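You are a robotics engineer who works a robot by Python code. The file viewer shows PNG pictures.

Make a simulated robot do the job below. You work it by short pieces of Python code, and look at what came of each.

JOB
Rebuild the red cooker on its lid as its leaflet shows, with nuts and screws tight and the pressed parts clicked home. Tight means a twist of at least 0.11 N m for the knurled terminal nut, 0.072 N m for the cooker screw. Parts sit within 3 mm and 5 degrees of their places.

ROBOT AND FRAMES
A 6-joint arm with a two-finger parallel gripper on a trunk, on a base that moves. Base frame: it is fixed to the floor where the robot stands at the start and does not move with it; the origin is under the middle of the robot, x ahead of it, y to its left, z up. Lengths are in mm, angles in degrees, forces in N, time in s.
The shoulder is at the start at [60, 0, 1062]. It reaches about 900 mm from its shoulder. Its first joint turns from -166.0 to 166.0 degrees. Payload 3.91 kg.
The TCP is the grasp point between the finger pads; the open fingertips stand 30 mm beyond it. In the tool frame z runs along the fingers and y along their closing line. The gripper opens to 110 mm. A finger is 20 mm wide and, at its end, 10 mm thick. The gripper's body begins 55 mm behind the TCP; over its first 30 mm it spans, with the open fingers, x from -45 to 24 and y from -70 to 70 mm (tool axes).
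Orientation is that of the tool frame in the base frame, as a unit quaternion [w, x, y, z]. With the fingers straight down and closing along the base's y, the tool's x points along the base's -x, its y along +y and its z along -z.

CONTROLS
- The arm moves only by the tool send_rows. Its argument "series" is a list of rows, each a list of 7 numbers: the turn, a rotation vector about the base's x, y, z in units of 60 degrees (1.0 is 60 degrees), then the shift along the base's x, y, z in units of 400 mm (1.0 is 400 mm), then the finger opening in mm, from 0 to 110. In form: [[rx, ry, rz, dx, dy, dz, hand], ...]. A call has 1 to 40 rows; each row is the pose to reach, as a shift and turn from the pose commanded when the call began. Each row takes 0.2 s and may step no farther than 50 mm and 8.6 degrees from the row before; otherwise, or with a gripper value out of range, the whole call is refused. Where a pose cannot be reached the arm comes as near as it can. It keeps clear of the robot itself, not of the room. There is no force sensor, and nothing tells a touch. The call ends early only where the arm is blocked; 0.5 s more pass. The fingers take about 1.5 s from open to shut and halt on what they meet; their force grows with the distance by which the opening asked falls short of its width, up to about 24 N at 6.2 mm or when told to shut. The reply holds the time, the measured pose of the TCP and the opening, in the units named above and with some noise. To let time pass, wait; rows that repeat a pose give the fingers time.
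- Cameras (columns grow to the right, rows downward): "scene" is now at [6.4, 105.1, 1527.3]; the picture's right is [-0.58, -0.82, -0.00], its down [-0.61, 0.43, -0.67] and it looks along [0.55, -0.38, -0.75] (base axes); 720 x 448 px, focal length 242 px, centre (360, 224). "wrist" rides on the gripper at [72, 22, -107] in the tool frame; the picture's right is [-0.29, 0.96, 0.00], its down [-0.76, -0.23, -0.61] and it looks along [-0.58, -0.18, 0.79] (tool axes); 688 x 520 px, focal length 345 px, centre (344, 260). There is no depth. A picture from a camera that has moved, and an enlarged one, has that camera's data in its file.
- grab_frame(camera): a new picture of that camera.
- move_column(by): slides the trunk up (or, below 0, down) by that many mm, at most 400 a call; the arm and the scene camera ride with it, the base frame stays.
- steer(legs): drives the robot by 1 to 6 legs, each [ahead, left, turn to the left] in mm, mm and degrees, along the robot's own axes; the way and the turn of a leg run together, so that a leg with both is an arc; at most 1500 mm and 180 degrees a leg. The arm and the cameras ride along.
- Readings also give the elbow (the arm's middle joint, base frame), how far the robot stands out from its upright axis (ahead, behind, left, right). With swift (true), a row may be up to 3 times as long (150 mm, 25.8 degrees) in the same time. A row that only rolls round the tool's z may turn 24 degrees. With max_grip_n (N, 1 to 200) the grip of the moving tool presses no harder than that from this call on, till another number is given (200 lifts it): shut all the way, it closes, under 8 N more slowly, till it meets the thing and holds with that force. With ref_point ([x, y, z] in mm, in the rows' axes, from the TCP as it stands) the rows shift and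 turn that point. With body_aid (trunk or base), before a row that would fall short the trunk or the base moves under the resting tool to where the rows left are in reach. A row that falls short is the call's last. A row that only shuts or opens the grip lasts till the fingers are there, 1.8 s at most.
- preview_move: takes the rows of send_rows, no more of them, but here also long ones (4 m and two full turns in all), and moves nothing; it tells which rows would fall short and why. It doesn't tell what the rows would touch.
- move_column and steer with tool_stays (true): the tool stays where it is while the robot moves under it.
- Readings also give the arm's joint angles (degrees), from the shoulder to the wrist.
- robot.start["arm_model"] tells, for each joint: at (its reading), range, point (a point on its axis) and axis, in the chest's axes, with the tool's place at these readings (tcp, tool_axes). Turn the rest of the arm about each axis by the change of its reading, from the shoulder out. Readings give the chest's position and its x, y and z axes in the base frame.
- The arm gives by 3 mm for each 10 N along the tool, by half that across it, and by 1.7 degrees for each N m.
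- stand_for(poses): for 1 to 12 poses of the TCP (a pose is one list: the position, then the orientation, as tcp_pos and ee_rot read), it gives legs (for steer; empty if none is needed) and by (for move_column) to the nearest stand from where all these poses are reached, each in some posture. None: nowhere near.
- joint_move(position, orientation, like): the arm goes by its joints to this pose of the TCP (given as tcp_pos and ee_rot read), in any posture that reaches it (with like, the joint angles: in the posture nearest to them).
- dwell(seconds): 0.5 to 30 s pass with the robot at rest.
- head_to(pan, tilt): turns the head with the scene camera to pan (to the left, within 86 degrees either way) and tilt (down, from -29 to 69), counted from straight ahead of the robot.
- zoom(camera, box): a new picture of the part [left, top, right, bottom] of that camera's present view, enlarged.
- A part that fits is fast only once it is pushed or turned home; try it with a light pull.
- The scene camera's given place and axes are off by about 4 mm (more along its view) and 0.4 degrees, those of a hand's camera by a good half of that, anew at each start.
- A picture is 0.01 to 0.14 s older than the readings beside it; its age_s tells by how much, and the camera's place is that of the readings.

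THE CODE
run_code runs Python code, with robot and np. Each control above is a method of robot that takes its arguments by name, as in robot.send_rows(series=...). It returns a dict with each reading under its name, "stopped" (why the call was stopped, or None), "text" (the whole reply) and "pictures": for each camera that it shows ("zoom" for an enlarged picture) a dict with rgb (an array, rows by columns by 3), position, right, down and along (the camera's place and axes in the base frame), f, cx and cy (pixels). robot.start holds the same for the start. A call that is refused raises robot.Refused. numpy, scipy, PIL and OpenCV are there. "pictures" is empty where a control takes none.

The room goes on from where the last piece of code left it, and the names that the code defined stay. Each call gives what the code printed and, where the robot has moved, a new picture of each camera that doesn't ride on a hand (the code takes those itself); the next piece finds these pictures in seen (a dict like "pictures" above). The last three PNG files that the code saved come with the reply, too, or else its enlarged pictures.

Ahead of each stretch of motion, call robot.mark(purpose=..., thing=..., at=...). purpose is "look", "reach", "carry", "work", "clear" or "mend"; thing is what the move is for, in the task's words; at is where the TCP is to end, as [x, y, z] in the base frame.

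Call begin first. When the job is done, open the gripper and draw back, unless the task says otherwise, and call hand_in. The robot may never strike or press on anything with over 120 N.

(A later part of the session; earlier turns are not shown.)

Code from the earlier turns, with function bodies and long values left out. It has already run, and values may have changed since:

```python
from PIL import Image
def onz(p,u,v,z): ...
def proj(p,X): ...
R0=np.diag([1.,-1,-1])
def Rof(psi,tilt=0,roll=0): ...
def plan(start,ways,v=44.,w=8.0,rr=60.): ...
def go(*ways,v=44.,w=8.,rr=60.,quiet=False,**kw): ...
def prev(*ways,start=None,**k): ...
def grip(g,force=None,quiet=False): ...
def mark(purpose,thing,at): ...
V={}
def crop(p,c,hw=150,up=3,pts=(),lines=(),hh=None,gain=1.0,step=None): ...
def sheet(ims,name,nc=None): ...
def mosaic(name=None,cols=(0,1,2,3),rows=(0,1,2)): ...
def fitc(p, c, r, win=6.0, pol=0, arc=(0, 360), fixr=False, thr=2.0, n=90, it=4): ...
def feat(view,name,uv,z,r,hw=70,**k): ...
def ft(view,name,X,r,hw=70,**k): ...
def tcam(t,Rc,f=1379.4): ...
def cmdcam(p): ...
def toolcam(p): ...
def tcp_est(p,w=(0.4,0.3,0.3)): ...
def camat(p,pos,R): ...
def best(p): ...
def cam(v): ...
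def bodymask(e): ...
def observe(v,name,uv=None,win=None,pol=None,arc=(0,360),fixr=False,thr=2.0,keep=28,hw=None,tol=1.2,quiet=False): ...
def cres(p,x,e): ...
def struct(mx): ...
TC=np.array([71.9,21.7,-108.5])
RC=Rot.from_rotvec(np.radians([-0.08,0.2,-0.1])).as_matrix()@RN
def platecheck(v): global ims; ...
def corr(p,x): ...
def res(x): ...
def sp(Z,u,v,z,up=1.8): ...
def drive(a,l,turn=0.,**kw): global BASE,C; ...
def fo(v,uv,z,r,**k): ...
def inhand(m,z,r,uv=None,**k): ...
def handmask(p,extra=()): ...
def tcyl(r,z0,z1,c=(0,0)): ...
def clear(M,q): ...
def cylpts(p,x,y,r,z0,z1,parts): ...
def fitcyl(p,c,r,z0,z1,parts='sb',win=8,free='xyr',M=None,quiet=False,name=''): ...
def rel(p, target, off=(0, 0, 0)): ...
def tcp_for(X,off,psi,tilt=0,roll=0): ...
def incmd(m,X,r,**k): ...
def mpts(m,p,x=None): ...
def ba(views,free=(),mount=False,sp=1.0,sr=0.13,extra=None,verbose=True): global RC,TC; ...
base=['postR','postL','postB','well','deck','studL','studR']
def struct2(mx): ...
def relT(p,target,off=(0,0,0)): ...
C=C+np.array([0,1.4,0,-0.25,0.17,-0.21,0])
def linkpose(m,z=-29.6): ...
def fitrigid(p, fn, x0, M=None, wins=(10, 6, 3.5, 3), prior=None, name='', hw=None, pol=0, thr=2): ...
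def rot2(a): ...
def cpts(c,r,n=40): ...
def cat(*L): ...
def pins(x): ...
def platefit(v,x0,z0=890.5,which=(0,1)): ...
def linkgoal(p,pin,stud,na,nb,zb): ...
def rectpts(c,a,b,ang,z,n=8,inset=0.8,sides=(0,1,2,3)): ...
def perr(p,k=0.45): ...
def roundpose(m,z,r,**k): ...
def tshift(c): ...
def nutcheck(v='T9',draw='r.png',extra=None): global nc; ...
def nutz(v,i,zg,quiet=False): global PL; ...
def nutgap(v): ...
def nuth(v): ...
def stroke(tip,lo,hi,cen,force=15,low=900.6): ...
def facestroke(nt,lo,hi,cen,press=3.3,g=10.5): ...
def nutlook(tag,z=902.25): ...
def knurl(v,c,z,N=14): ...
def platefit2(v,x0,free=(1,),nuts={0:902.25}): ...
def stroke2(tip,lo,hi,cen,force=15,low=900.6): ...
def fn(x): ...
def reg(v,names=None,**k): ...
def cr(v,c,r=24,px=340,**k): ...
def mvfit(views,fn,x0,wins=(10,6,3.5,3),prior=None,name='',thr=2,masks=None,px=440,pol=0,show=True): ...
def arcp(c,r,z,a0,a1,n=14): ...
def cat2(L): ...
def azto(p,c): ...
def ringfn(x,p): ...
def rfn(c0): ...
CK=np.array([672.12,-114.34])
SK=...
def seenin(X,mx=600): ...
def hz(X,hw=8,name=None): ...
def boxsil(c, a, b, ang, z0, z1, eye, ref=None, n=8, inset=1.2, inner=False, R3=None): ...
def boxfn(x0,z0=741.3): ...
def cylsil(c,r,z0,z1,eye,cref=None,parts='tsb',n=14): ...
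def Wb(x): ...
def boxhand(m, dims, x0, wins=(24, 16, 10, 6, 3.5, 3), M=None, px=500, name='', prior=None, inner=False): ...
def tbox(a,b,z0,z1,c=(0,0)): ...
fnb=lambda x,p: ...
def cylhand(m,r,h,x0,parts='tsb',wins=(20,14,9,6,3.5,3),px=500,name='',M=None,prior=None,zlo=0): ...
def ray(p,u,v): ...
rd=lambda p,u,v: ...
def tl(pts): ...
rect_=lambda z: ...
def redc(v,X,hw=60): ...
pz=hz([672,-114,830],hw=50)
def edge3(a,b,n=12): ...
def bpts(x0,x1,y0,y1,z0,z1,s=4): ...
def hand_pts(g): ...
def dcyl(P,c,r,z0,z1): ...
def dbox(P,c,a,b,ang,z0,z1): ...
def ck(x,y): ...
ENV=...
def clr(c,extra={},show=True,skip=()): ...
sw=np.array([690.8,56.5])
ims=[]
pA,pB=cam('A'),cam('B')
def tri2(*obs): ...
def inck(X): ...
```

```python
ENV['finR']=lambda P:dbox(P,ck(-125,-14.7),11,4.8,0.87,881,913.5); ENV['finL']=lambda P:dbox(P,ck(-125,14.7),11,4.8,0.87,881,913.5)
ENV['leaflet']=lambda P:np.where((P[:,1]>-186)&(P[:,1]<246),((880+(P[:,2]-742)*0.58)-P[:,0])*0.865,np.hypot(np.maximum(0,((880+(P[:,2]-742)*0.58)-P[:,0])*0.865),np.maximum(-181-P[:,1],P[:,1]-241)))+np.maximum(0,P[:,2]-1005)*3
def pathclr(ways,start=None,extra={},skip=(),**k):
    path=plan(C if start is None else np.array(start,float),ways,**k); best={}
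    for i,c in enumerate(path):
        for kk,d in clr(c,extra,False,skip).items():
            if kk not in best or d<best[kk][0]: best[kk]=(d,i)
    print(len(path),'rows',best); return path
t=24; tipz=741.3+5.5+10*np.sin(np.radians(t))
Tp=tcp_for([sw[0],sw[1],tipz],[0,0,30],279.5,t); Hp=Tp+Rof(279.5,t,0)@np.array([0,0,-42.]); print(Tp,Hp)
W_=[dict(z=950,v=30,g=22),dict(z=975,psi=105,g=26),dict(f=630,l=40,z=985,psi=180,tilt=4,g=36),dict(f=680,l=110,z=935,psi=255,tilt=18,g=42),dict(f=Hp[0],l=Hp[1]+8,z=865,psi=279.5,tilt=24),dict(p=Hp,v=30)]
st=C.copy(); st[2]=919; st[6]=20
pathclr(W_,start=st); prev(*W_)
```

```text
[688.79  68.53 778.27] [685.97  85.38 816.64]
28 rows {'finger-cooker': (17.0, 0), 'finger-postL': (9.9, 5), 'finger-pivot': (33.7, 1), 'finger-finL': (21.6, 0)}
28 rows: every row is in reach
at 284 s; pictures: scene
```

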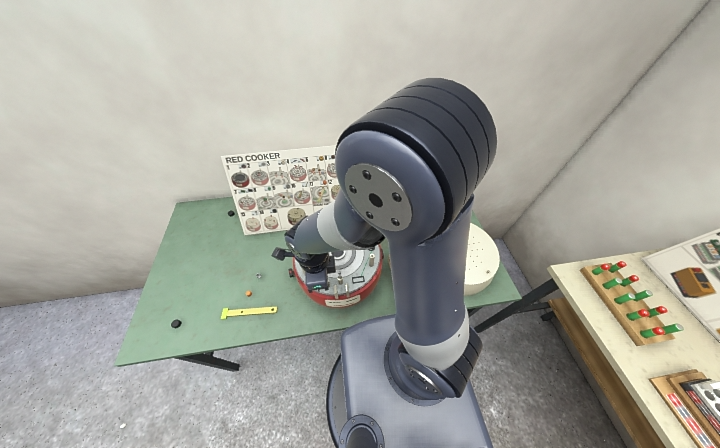

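```python
mark('clear','terminal block',[575.7,-64.7,985])
go(dict(z=919,g=20),dict(z=919,g=20),quiet=True)
mark('reach','microswitch',Tp)
W_=[dict(z=950,v=30,g=22),dict(z=985,psi=105,g=26),dict(f=630,l=40,z=990,psi=180,tilt=4,g=36),dict(f=680,l=110,z=935,psi=255,tilt=18,g=42),dict(f=Hp[0],l=Hp[1]+8,z=865,psi=279.5,tilt=24),dict(p=Hp,v=30)]
go(*W_)
m=mosaic('J1')
ims=[]
x0=[690.8,56.5,9.5,13.7,5.0,16.2]
x=mvfit(['J1'],boxfn(x0),x0,wins=(20,12,8,5,3.5,3),name='switch',px=500,prior=[9,9,9,1,1,.3])
pz=hz(C[:3]+[0,0,60],hw=45); ims.append(crop(pz,C[:3]+[0,0,60],hw=224,up=500/448))
sheet(ims,'a.png',2); print(cam('J1').get('tcp'))
Image.fromarray(m['rgb']).resize((1376,780)).save('b.png')
```

```text
t 290.7 cmd [685.97  85.38 816.64 279.5   24.     0.    42.  ] | err [ 0.69 -1.28 -1.34] rot [-0.09  0.15 -0.08] | w 41.5 | j [-54.2, 64.0, 0.0, 67.4, -18.1, 67.2, -35.2] | trunk 88.0 | stop None
switch [691.37  57.56   9.4   13.47   5.06  16.19] inl 42/43 med 0.20
[685.89  84.9  815.92]
at 291 s; pictures: scene, a.png, b.png
```

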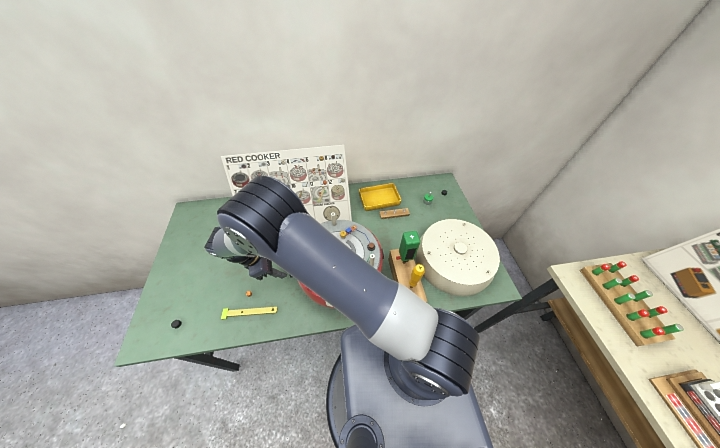

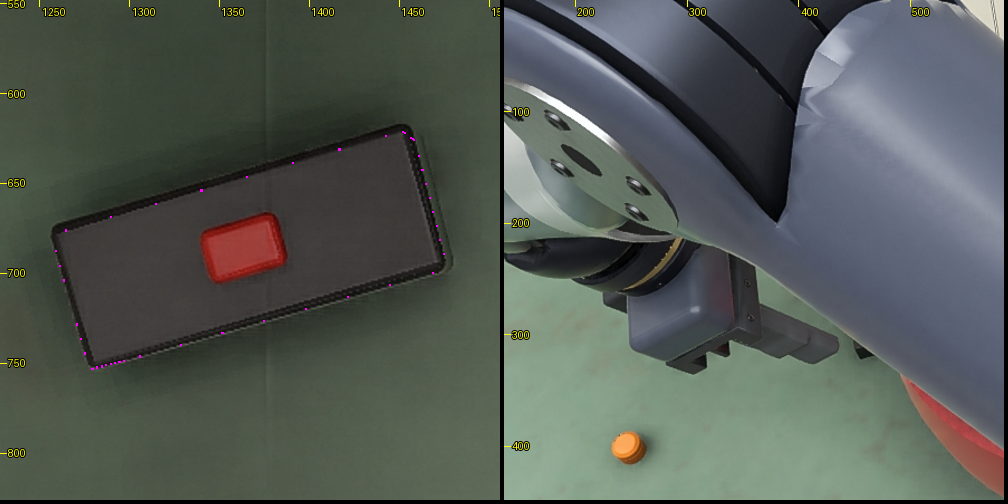

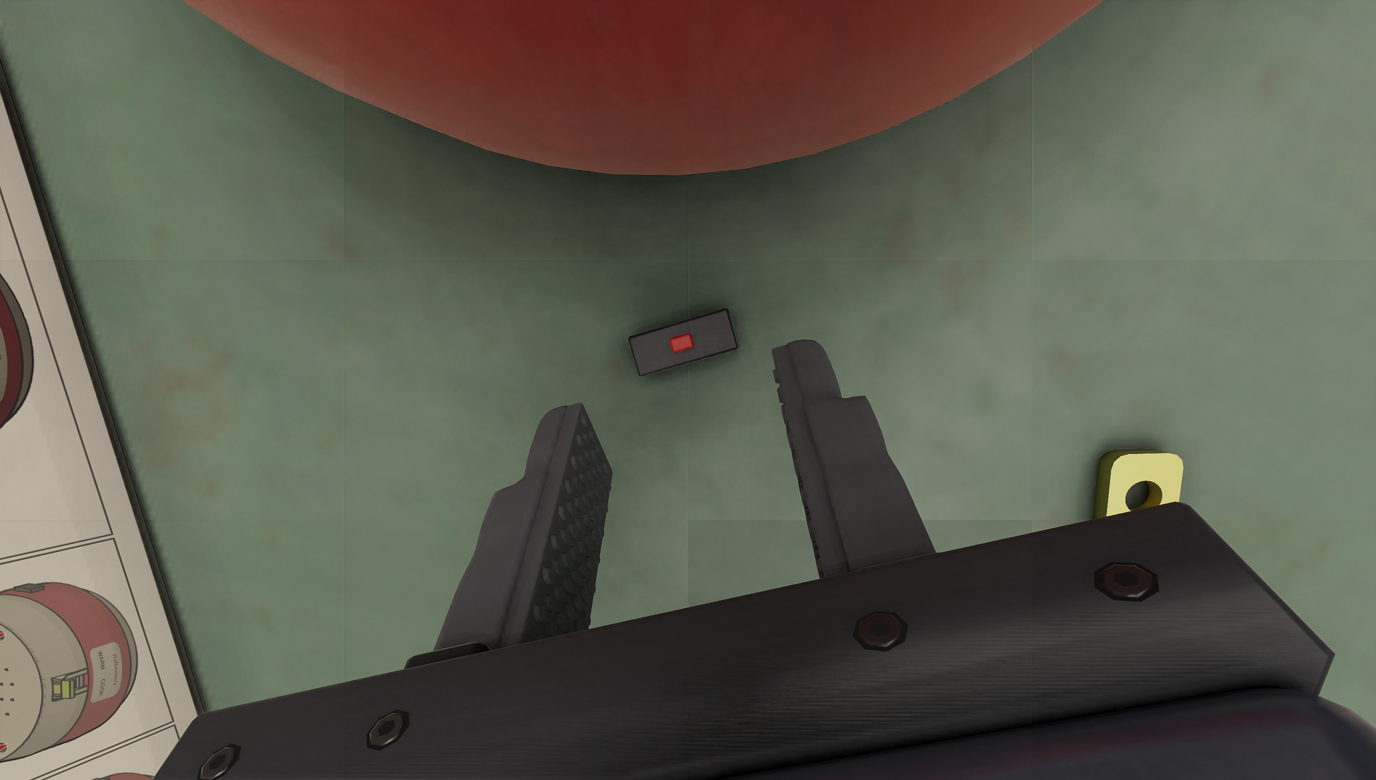

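```python
sw2=np.array([691.0,57.2])+2*np.array([np.cos(np.radians(279.5)),np.sin(np.radians(279.5))])
Tp=tcp_for([sw2[0],sw2[1],tipz+0.2],[0,0,30],279.5,24); print(Tp)
go(dict(p=Tp,g=38,v=22))
m=mosaic('J2',cols=(1,2),rows=(1,))
def lvlcam(m):
    # camera in a level frame with its origin at the TCP (commanded orientation)
    q=dict(m); c=m['C']; R=Rof(*c[3:6]); Rc=R@RC
    q.update(position=R@TC,right=Rc[:,0],down=Rc[:,1],along=Rc[:,2]); return q
def boxlvl(m,dims,x0,wins=(20,14,9,6,3.5,3),px=600,name='',prior=None,M=None,inner=False):
    q=lvlcam(m); a,b,h=dims
    fn=lambda x,p: boxsil(x[:2],a,b,x[2],x[3],x[3]+h,p['position'],ref=(x0[:2],a,b,x0[2],x0[3],x0[3]+h),inner=inner)
    return mvfit([q],fn,x0,wins=wins,masks=[handmask(m) if M is None else M],px=px,name=name,prior=prior)
ims=[]
x0=[691.1-Tp[0],57.3-Tp[1],9.4,741.3-Tp[2]]; print(x0)
x=boxlvl(m,(13.65,5.1,16.2),x0,name='switch'); sheet(ims,'a.png',1)
```

```text
[689.32  67.26 778.47]
t 291.8 cmd [689.32  67.26 778.47 279.5   24.     0.    38.  ] | err [ 1.05 -0.8  -0.67] rot [-0.09  0.15 -0.08] | w 38.3 | j [-52.8, 67.4, 0.0, 68.9, -19.3, 62.3, -34.5] | trunk 88.0 | stop None
[np.float64(1.7838320629427926), np.float64(-9.962183637423038), 9.4, np.float64(-37.17373016003614)]
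switch [  1.64  -9.94   9.13 -38.8 ] inl 35/40 med 0.34
at 292 s; pictures: scene, a.png
```

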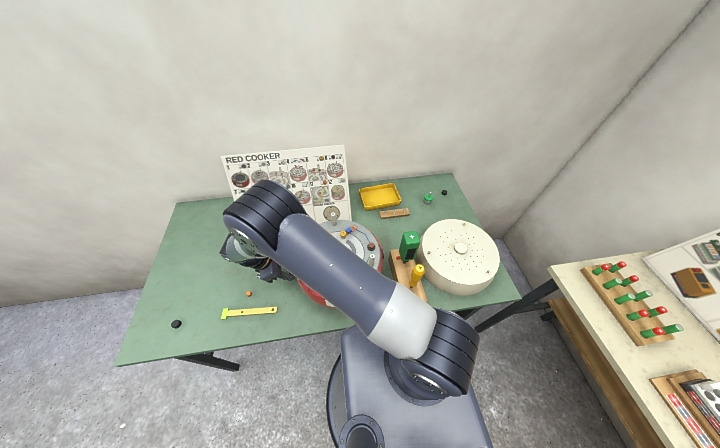

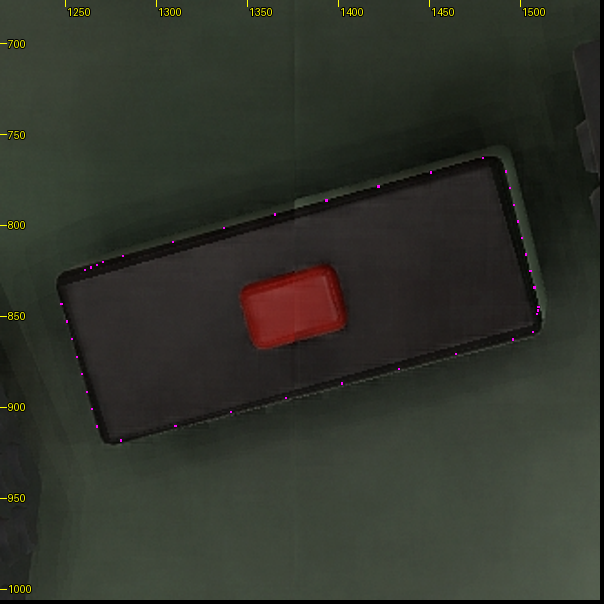

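```python
grip(0)
m=mosaic('J3',cols=(1,2),rows=(1,))
q=lvlcam(m)
def redcq(q,u,w,hw=60):
    sub=q['rgb'][w-hw:w+hw,u-hw:u+hw].astype(float); msk=(sub[...,0]>1.8*sub[...,1])&(sub[...,0]>60); yy,xx=np.nonzero(msk); return xx.mean()+u-hw+0.5,yy.mean()+w-hw+0.5,msk.sum()
for v in ('J2','J3'):
    u,w,n=redcq(V[v],1375,845); print(v,u,w,n,onz(lvlcam(V[v]),u,w,-19.6))
ims=[crop(q,np.array([1.7,-10,-21.]),hw=170,up=2.6,gain=2.0,lines=[(rectpts((1.7,-10),14,5.5,9.5,-21.2,n=20,inset=0)[0],0),(rectpts((1.7,-10),14,5.5,9.5,-37.2,n=10,inset=0)[0],0)])]
sheet(ims,'a.png',1)
```

```text
t 292.6 cmd [689.32  67.26 778.47 279.5   24.     0.     0.  ] | err [ 1.43 -2.85 -0.57] rot [-0.02  0.27 -0.01] | w 27.3 | j [-52.7, 67.3, 0.0, 69.0, -19.3, 62.1, -34.7] | trunk 88.0 | stop None
J2 1375.0196930946292 845.1864450127878 1955 [  1.21 -10.32 -19.6 ]
J3 1372.2418666666667 853.1032 1875 [  1.6  -9.5 -19.6]
at 293 s; pictures: scene, a.png
```

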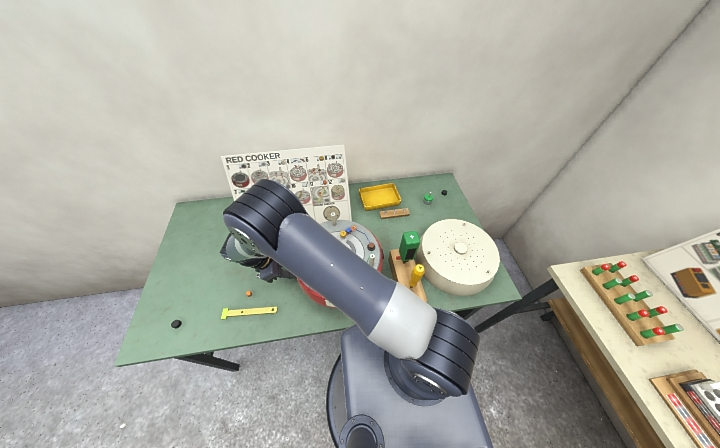

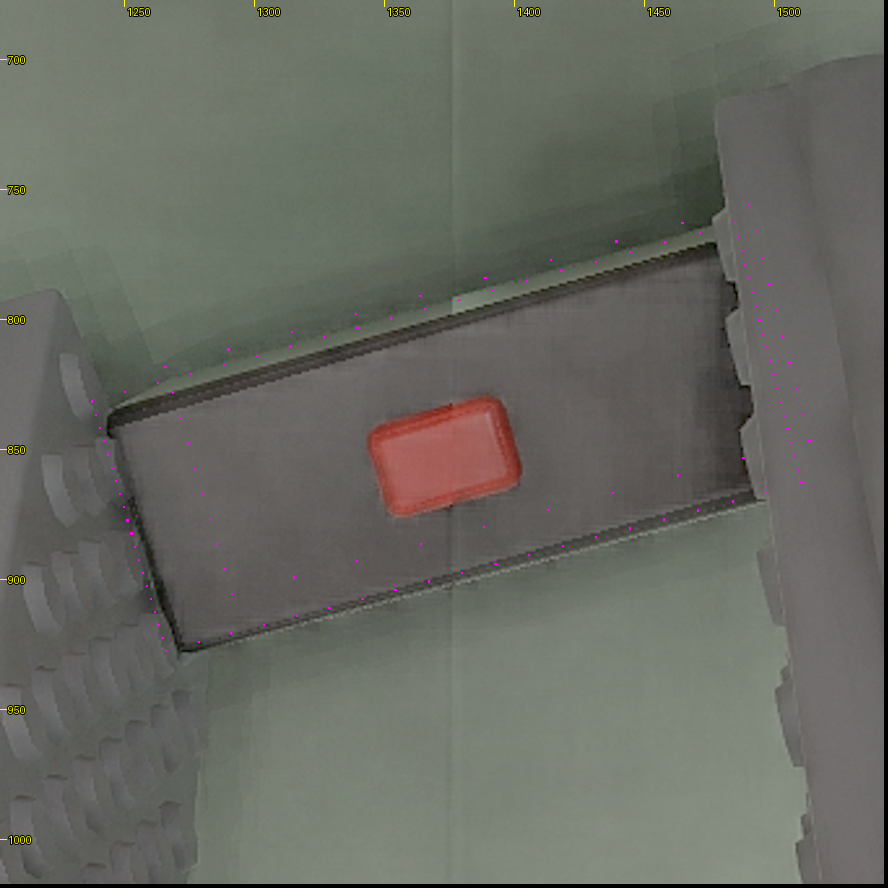

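```python
off=Rof(279.5,24,0).T@np.array([1.65,-9.8,-37.2]); print(off)
tgt=np.array([577.0,-165.65,881.5]); T=tcp_for(tgt,off,180.85,24); print(T)
W_=[dict(p=Hp,v=30),dict(f=680,l=105,z=900,psi=270),dict(f=660,l=70,z=985,psi=248),dict(f=610,l=-110,z=992,psi=195),dict(f=T[0],l=T[1],z=975,psi=180.85),dict(z=940,v=22)]
pathclr(W_); prev(*W_)
clr([*T,180.85,24,0,28.6]); clr([*T,180.85,24,0,36]);
```

```text
[-6.05 -0.01 38.03]
[ 586.94 -165.49  918.7 ]
18 rows {'finger-table': (13.8, 0), 'finger-cooker': (22.9, 0), 'cam-cooker': (25.0, 0), 'cam-fuse': (33.0, 0), 'finger-postL': (20.6, 10), 'finger-pivot': (27.2, 14), 'finger-finR': (20.7, 17), 'finger-postR': (28.6, 17), 'finger-blkholder': (22.9, 17)}
18 rows: every row is in reach
[ 586.9 -165.5  918.7  180.8   24.     0.    28.6] {'finger-cooker': 5.7, 'finger-postR': 11.9, 'finger-pivot': 12.1, 'finger-finR': 8.4, 'finger-blkholder': 1.6, 'body-postR': 23.0}
[ 586.9 -165.5  918.7  180.8   24.     0.    36. ] {'finger-cooker': 5.7, 'finger-postR': 9.0, 'finger-pivot': 8.4, 'finger-finR': 6.9, 'finger-finL': 31.5, 'finger-blkholder': 1.7, 'body-postR': 23.0}
at 293 s; pictures: scene
```

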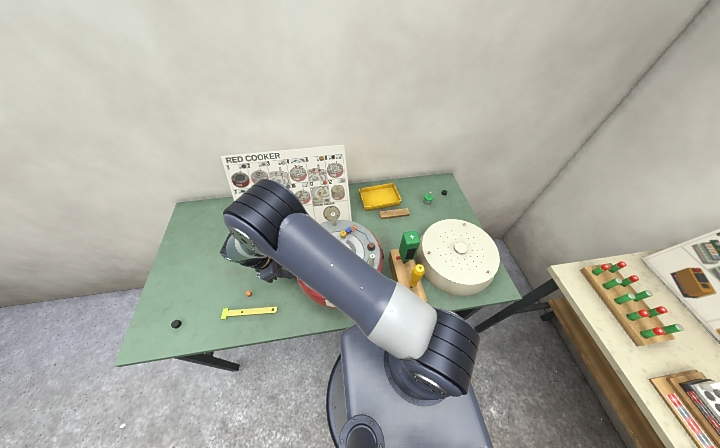

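```python
mark('carry','microswitch',T)
go(*W_)
m=mosaic('J4')
held=np.array([R0@(off+Rof(180.85,24,0).T@np.array([sx*7,sy*15,z])) for sx in (1,-1) for sy in (1,-1) for z in (0,19)])
p=reg('J4',names=base+['pivot'],extra=[held],draw='r.png')
print(p['tcp'],relT(p,tgt,off))
u,w,n=redcq(m,1375,850); print(u,w,n)
ims=[crop(p,np.array([577,-165.65,895.]),hw=200,up=2.2,gain=1.5,lines=[(rectpts(SK['blk'],9,17.5,0.87,885.4,n=30)[0],0)])]
sheet(ims,'a.png',1)
```

```text
t 296.7 cmd [ 586.94 -165.49  940.    180.85   24.      0.      0.  ] | err [ 1.31 -0.21 -1.2 ] rot [ 0.04 -0.06  0.14] | w 27.3 | j [-19.7, 26.8, 0.0, 112.2, 8.6, 63.9, 13.7] | trunk 88.0 | stop None
J4 tcp [ 586.66 -165.03  939.64] true-cmd [-0.28  0.46 -0.36] rot [0.17 0.03 0.3 ] sd [0.1  0.08 0.33] | well 38/38 0.2 deck 37/37 0.2 pivot 20/26 0.9
[ 586.66 -165.03  939.64] [  0.3   -0.52 -20.95]
1372.5432130147433 852.5116929334012 1967
at 297 s; pictures: scene, r.png, a.png
```

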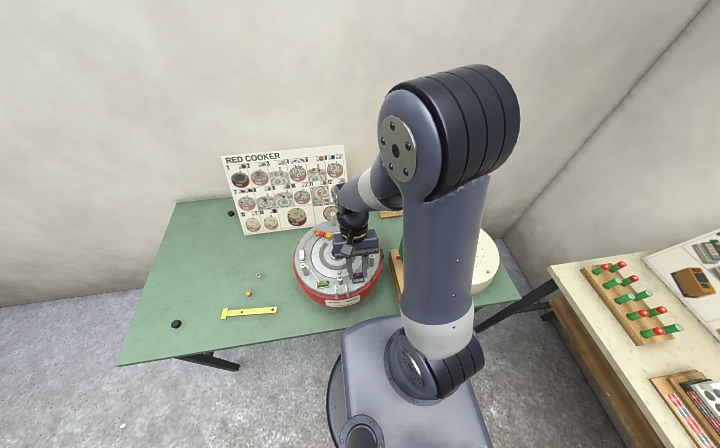

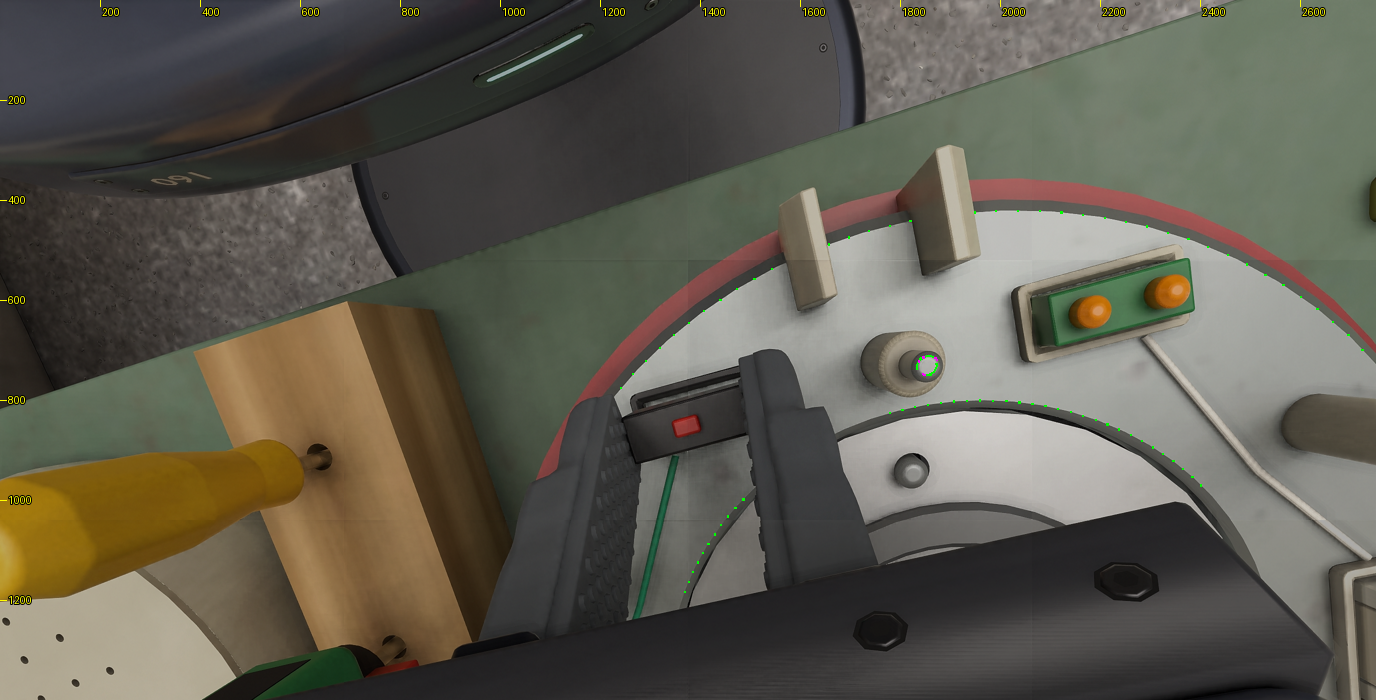

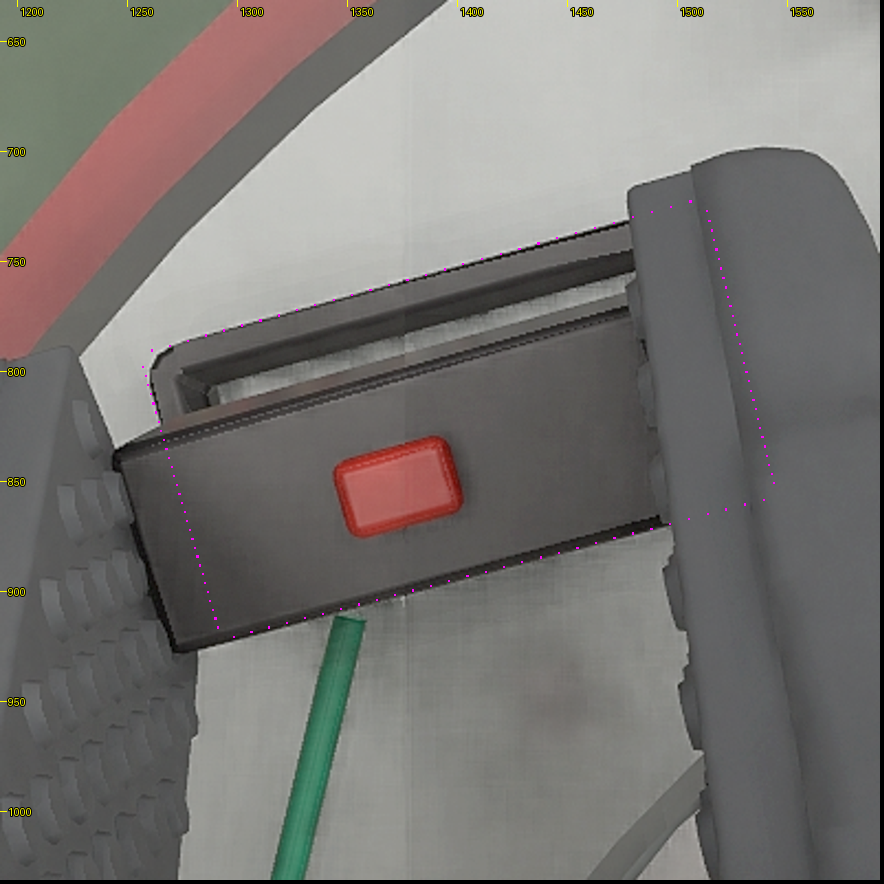

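```python
q=lvlcam(m)
for uv,z in [((1376,787.5),-37.0),((1376,797),-21.6),((1376,903.5),-21.4),((1372.5,852.5),-19.6)]: print(onz(q,*uv,z))
print(Rof(180.85,24,0)@off)
e=perr(p); print(e)
go(dict(f=T[0]-e[0]+0.1,l=T[1]-e[1],z=926,psi=180.7,v=10),dict(z=920.6,v=3))
m=mosaic('J5')
p=reg('J5',names=base+['pivot'],extra=[held],draw=None)
print(p['tcp'],relT(p,tgt,off))
u,w,n=redcq(m,1375,850); print(u,w,n)
ims=[crop(p,np.array([577,-165.65,895.]),hw=200,up=2.2,gain=1.5,lines=[(rectpts(SK['blk'],9,17.5,0.87,885.4,n=30)[0],0)])]
sheet(ims,'a.png',1)
```

```text
[-15.64  -0.26 -37.  ]
[-15.23   1.5  -21.6 ]
[ -4.03  -1.43 -21.4 ]
[ -9.69  -0.11 -19.6 ]
[ -9.94  -0.16 -37.2 ]
[-0.29  0.21 -0.05]
t 297.8 cmd [ 587.33 -165.7   920.6   180.7    24.      0.      0.  ] | err [2.43 0.32 1.8 ] rot [0.01 0.05 0.3 ] | w 27.3 | j [-19.6, 29.7, 0.0, 112.3, 8.7, 61.1, 13.1] | trunk 88.0 | stop None
J5 tcp [ 588.91 -165.1   922.95] true-cmd [1.59 0.6  2.35] rot [0.15 0.07 0.44] sd [0.1  0.08 0.3 ] | well 38/38 0.2 deck 33/34 0.3 pivot 16/24 1.3
[ 588.91 -165.1   922.95] [-1.94 -0.44 -4.26]
1372.9418489065606 852.4816103379721 2012
at 298 s; pictures: scene, a.png
```

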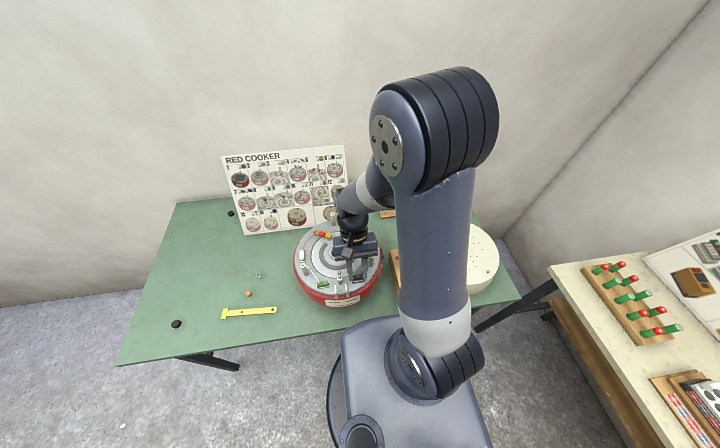

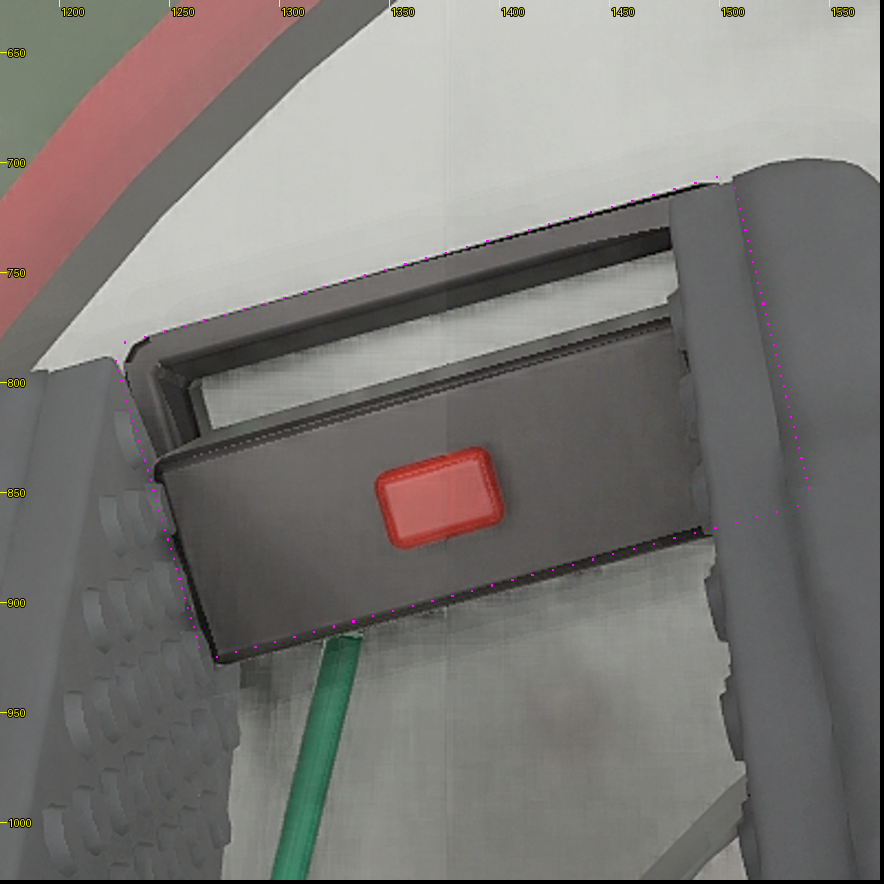

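```python
go(dict(f=587.0,l=-165.8,z=923.3,psi=180.55,v=5),dict(f=586.0,l=-165.9,z=923.0,v=3),dict(z=920.6,v=2))
m=mosaic('J6')
p=reg('J6',names=base+['pivot'],extra=[held],draw=None)
print(p['tcp'],relT(p,tgt,off))
u,w,n=redcq(m,1375,850); print(u,w,n)
ims=[crop(p,np.array([577,-165.65,895.]),hw=200,up=2.2,gain=1.5,lines=[(rectpts(SK['blk'],9,17.5,0.87,885.4,n=30)[0],0)])]
sheet(ims,'a.png',1)
```

```text
t 298.9 cmd [ 586.   -165.9   920.6   180.55   24.      0.      0.  ] | err [ 1.35 -0.26  0.4 ] rot [-0.06 -0.05 -0.02] | w 27.3 | j [-19.6, 29.7, 0.0, 112.8, 8.9, 60.5, 13.3] | trunk 88.0 | stop None
J6 tcp [ 586.56 -165.67  921.07] true-cmd [0.56 0.23 0.47] rot [0.1  0.1  0.25] sd [0.08 0.08 0.29] | well 35/35 0.3 deck 31/31 0.3 pivot 21/24 1.5
[ 586.56 -165.67  921.07] [ 0.45  0.11 -2.38]
1373.066450970632 852.4591836734694 2009
at 299 s; pictures: scene, a.png
```

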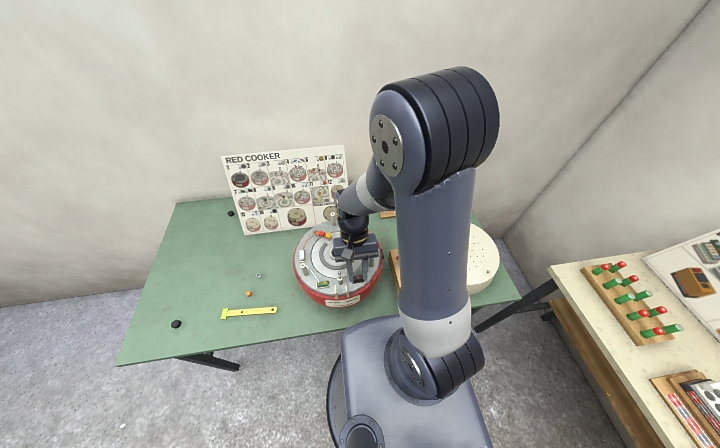

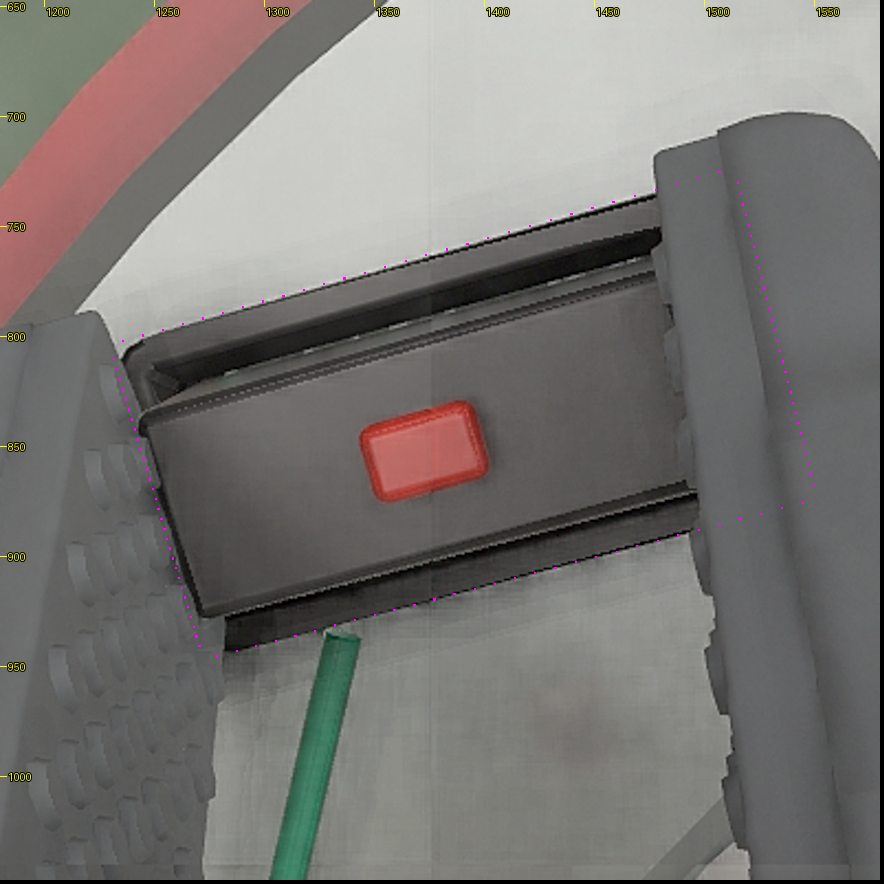

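```python
mark('work','microswitch',T)
go(dict(f=585.6,l=-165.75,z=912.8,v=2.5))
m=mosaic('J7')
p=reg('J7',names=base+['pivot'],extra=[held],draw=None)
print(p['tcp'],relT(p,tgt,off))
u,w,n=redcq(m,1375,850); print(u,w,n)
ims=[crop(p,np.array([577,-165.65,895.]),hw=200,up=1.8,gain=1.5,lines=[(rectpts(SK['blk'],9,17.5,0.87,885.4,n=30)[0],0)])]
sheet(ims,'a.png',1)
```

```text
t 300.0 cmd [ 585.6  -165.75  912.8   180.55   24.      0.      0.  ] | err [ 1.76 -1.08  6.3 ] rot [ 0.1  -0.04  0.2 ] | w 27.3 | j [-19.5, 30.2, 0.0, 112.8, 9.1, 60.0, 13.0] | trunk 88.0 | stop None
J7 tcp [ 586.68 -165.48  918.59] true-cmd [1.08 0.27 5.79] rot [0.18 0.04 0.2 ] sd [0.09 0.07 0.28] | well 34/34 0.2 deck 30/30 0.3 pivot 14/19 0.7
[ 586.68 -165.48  918.59] [ 0.28 -0.15  0.1 ]
1373.154400795624 852.4835902536051 2011
at 300 s; pictures: scene, a.png
```

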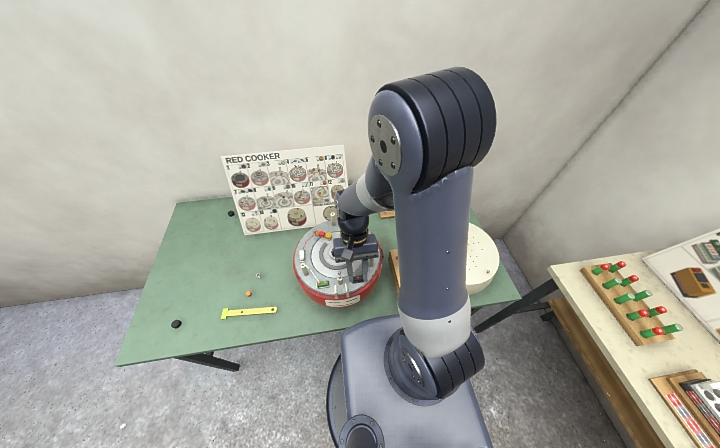

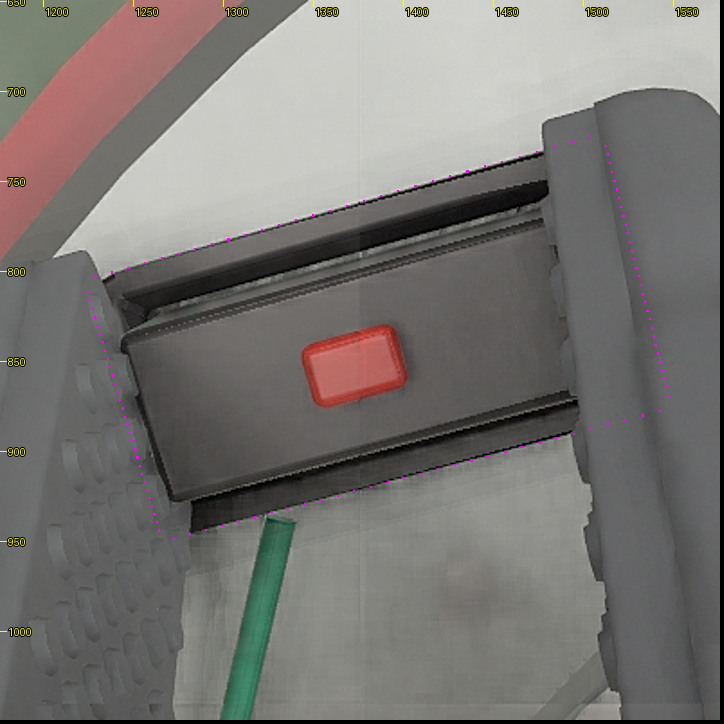

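```python
go(dict(f=586.9,l=-165.6,z=920.4,v=5))
m=mosaic('J8')
p=reg('J8',names=base+['pivot'],extra=[held],draw=None)
u,w,n=redcq(m,1375,850); print(u,w,n)
ims=[]
def thfn(x,p):
    f,l,r1,r2,h1,h2,rs,hs=x; z=741.3; e=p['position']; c=(f,l); c0=(950.2,-518.2)
    return cat2([cylsil(c,r1,z,z+h1,e,cref=c0,parts='b'),cylsil(c,r1,z,z+h1-3,e,cref=c0,parts='s'),cylsil(c,r2,z+h1,z+h1,e,cref=c0,parts='b'),cylsil(c,r2,z+h1,z+h2,e,cref=c0,parts='t'),cylsil(c,rs,z+h2+3,z+hs,e,cref=c0,parts='ts',n=8)])
for v in ['O','G4','N']: cr(v,(950.2,-518.2,770),r=42,px=440)
for v in ['H4','G4','F4']: cr(v,(671.6,-114.8,885),r=30,px=440)
sheet(ims,'a.png',3)
```

```text
t 300.9 cmd [ 586.9  -165.6   920.4   180.55   24.      0.      0.  ] | err [ 0.46 -1.23 -1.3 ] rot [ 0.11 -0.15  0.09] | w 27.3 | j [-19.5, 30.0, 0.0, 112.9, 9.0, 60.1, 13.1] | trunk 88.0 | stop None
J8 tcp [ 586.68 -165.45  918.64] true-cmd [-0.22  0.15 -1.76] rot [0.13 0.07 0.2 ] sd [0.08 0.07 0.28] | well 34/34 0.3 deck 30/30 0.2 pivot 15/19 0.7
1373.016658378916 852.3682247637992 2011
at 301 s; pictures: scene, a.png
```

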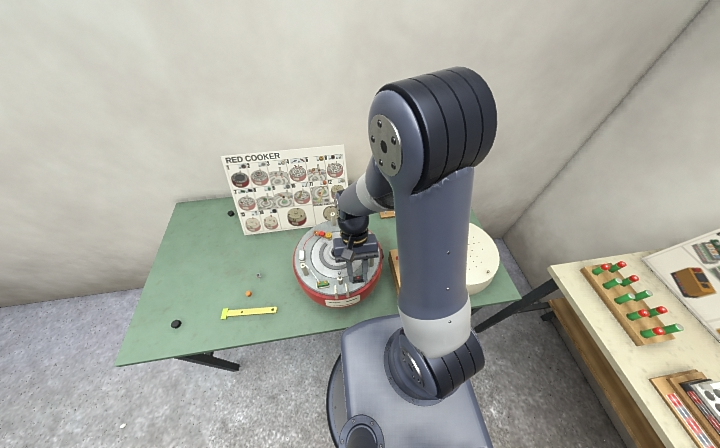

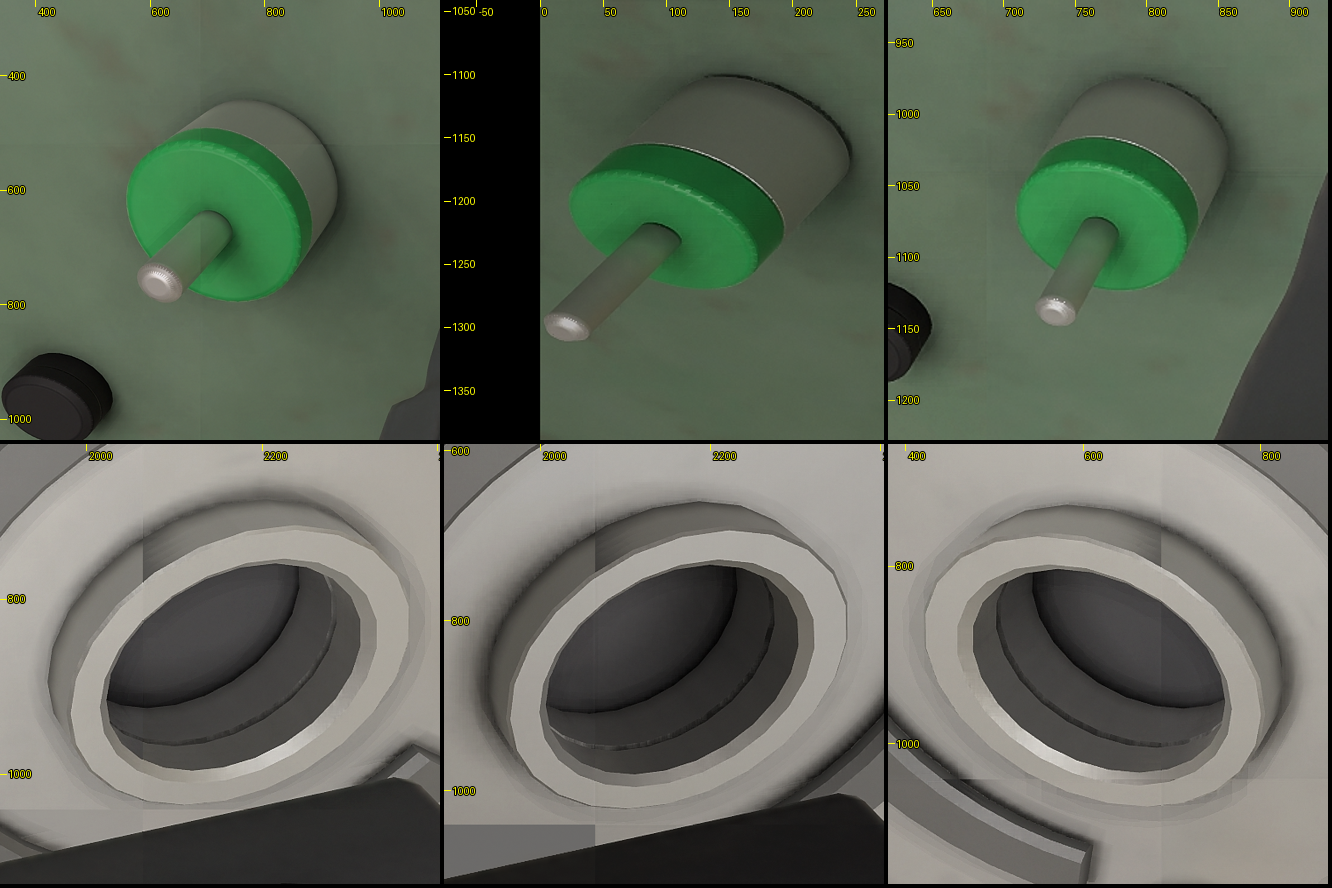

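```python
ims=[]
for v in ['O','N','G4']:
    x=mvfit([v],thfn,[950.2,-518.2,18,18,24,32,4,59.5],wins=(12,8,5,3.5,3),name='therm '+v,px=400,prior=[5,5,1,1,5,5,1,5])
def bossfn(x,p):
    f,l,rt,ri,zf,zc,ro=x; a=azto(p,(671.6,-114.8)); c=(f,l)
    return cat2([arcp(c,rt,889.4,a+100,a+260,20),arcp(c,ri,zc,a+120,a+240),arcp(c,ri,zf,a+150,a+210),arcp(c,ri,zc,a-40,a+40) if False else arcp(c,ro,889.4,a+110,a+250)])
pH=cam('H4'); 
xbo=mvfit(['H4','G4','F4'],bossfn,[671.6,-114.8,19.9,18.4,866,887.9,25],wins=(14,9,6,3.5,3),name='boss',px=400)
sheet(ims,'a.png',3)
```

```text
therm O [ 950.44 -518.4    18.13   18.07   22.63   31.29    4.03   59.19] inl 73/78 med 0.23
therm N [ 949.41 -517.89   17.86   17.7    23.61   32.84    3.97   54.43] inl 63/69 med 0.18
therm G4 [ 949.55 -515.4    17.85   17.6    23.38   32.67    3.97   60.16] inl 67/69 med 0.20
boss [ 672.13 -114.88   19.9    18.47  869.1   887.81   24.26] inl 183/184 med 0.27
at 301 s; pictures: a.png
```

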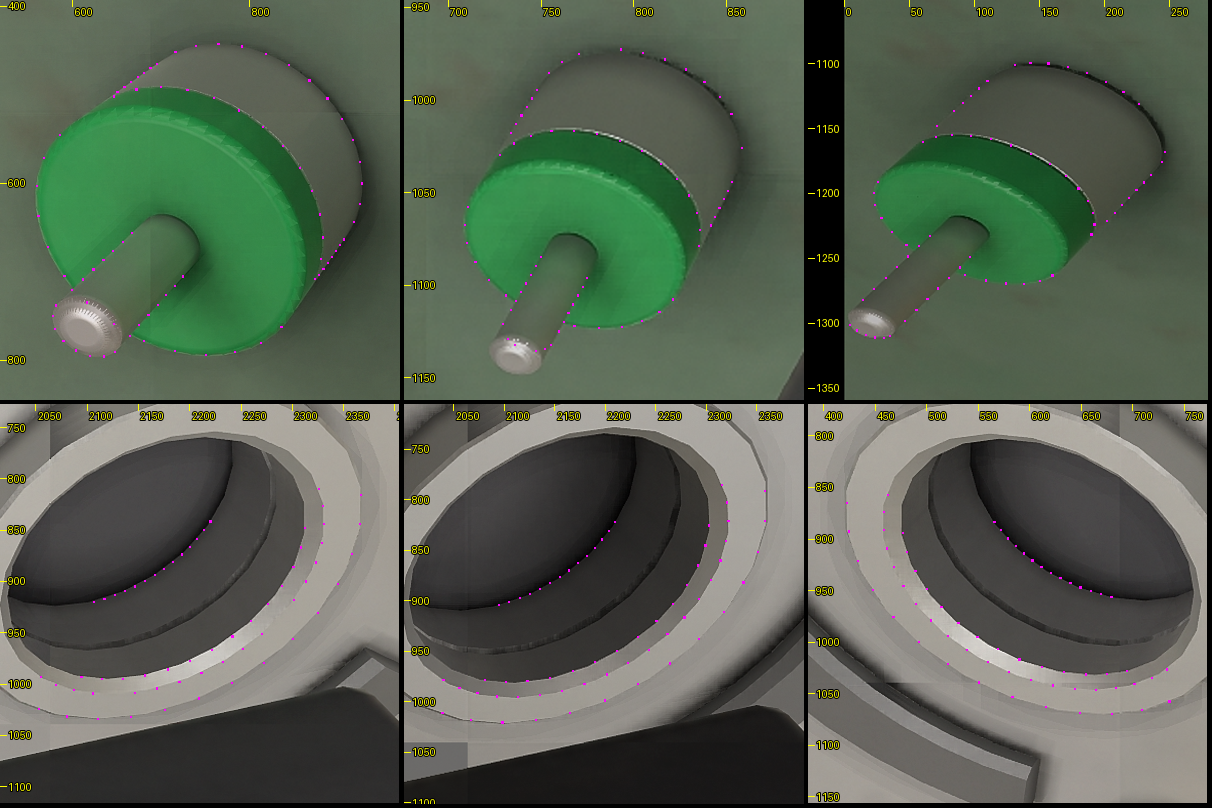

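```python
ENV['cover']=lambda P:dcyl(P,(668,-526),139,741,826)
W_=[dict(z=965,v=28),dict(f=620,l=-175,z=995,tilt=20,g=42),dict(f=790,l=-280,z=995,tilt=8,psi=176,g=50),dict(f=935,l=-495,z=905,tilt=0,psi=170),dict(f=950,l=-518,z=845,v=35)]
st=C.copy(); st[2]=919; st[6]=35
pathclr(W_,start=st)
mark('clear','microswitch',[587,-165.6,965])
go(dict(z=919,g=35),dict(z=919,g=35),quiet=True)
mark('reach','thermostat',[950,-518,793.5])
go(*W_)
m=mosaic('K1',cols=(1,2),rows=(0,1))
ims=[]
def thfn2(x,p,c0,z=741.3):
    f,l,r=x[:3]; e=p['position']; c=(f,l)
    if len(x)>3: z=x[3]
    return cat2([cylsil(c,r,z+0.3,z+23,e,cref=c0,parts='b'),cylsil(c,r,z,z+20,e,cref=c0,parts='s'),cylsil(c,r,z+23.2,z+23.2,e,cref=c0,parts='b'),cylsil(c,r-0.15,z+23,z+31.7,e,cref=c0,parts='t'),cylsil(c,4,z+35,z+59.3,e,cref=c0,parts='ts',n=8)])
x=mvfit(['K1'],lambda x,p:thfn2(x,p,(950,-518)),[950,-518,18],wins=(20,12,8,5,3.5,3),name='therm',px=600)
sheet(ims,'a.png',1); print(cam('K1').get('tcp'))
```

```text
17 rows {'finger-cooker': (14.8, 0), 'finger-postR': (12.1, 0), 'finger-pivot': (9.7, 0), 'finger-finR': (7.1, 0), 'finger-finL': (32.0, 0), 'finger-blkholder': (10.7, 0), 'body-postR': (31.8, 0)}
t 306.1 cmd [ 950. -518.  845.  170.    0.    0.   50.] | err [ 0.13 -0.46  0.2 ] rot [0.1  0.13 0.17] | w 49.5 | j [22.1, 72.3, 0.0, 38.9, 0.0, 68.7, -12.0] | trunk 88.0 | stop None
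therm [ 951.32 -518.19   18.08] inl 71/78 med 0.25
[ 949.95 -518.33  845.12]
at 306 s; pictures: scene, a.png
```

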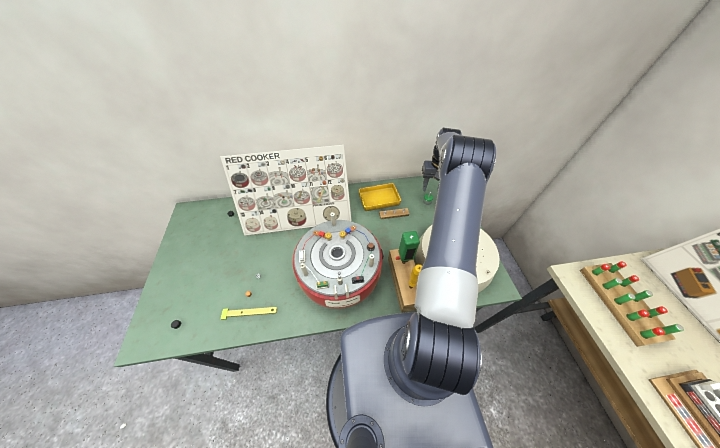

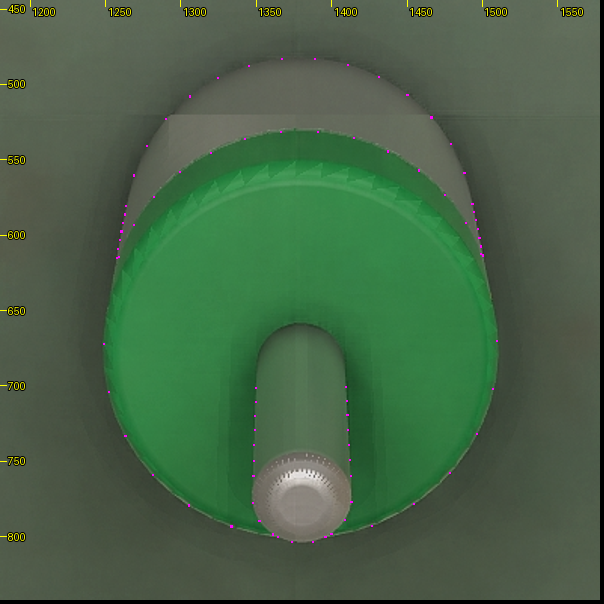

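```python
go(dict(f=951.3,l=-518.0,z=793.3,g=46,v=28))
m=mosaic('K2',cols=(1,2),rows=(0,1,2))
ims=[]
x=mvfit([toolcam(m)],lambda x,p:thfn2([x[0],x[1],18.05,x[2]],p,(0,0)),[0,0,-52],wins=(20,12,8,5,3.5,3),masks=[handmask(m)],name='therm in hand',px=600)
if abs(x[1])<2:
    grip(0)
    m=mosaic('K3',cols=(1,2),rows=(0,1,2))
    x=mvfit([toolcam(m)],lambda x,p:thfn2([x[0],x[1],18.05,x[2]],p,(0,0)),[x[0],0,x[2]],wins=(12,8,5,3.5,3),masks=[handmask(m)],name='therm in hand',px=600)
sheet(ims,'a.png',2)
```

```text
t 307.3 cmd [ 951.3 -518.   793.3  170.     0.     0.    46. ] | err [-0.   -0.98  1.  ] rot [0.1  0.13 0.17] | w 46.3 | j [22.1, 77.9, 0.0, 37.0, 0.0, 65.3, -12.0] | trunk 88.0 | stop None
therm in hand [  0.22  -0.67 -52.39] inl 69/77 med 0.47
t 307.9 cmd [ 951.3 -518.   793.3  170.     0.     0.     0. ] | err [-0.54 -0.81  1.3 ] rot [ 0.05 -0.34  0.17] | w 34.5 | j [22.2, 77.5, 0.0, 37.8, 0.1, 64.4, -12.1] | trunk 88.0 | stop None
therm in hand [ -0.32   0.17 -52.76] inl 59/62 med 0.28
at 308 s; pictures: scene, a.png
```

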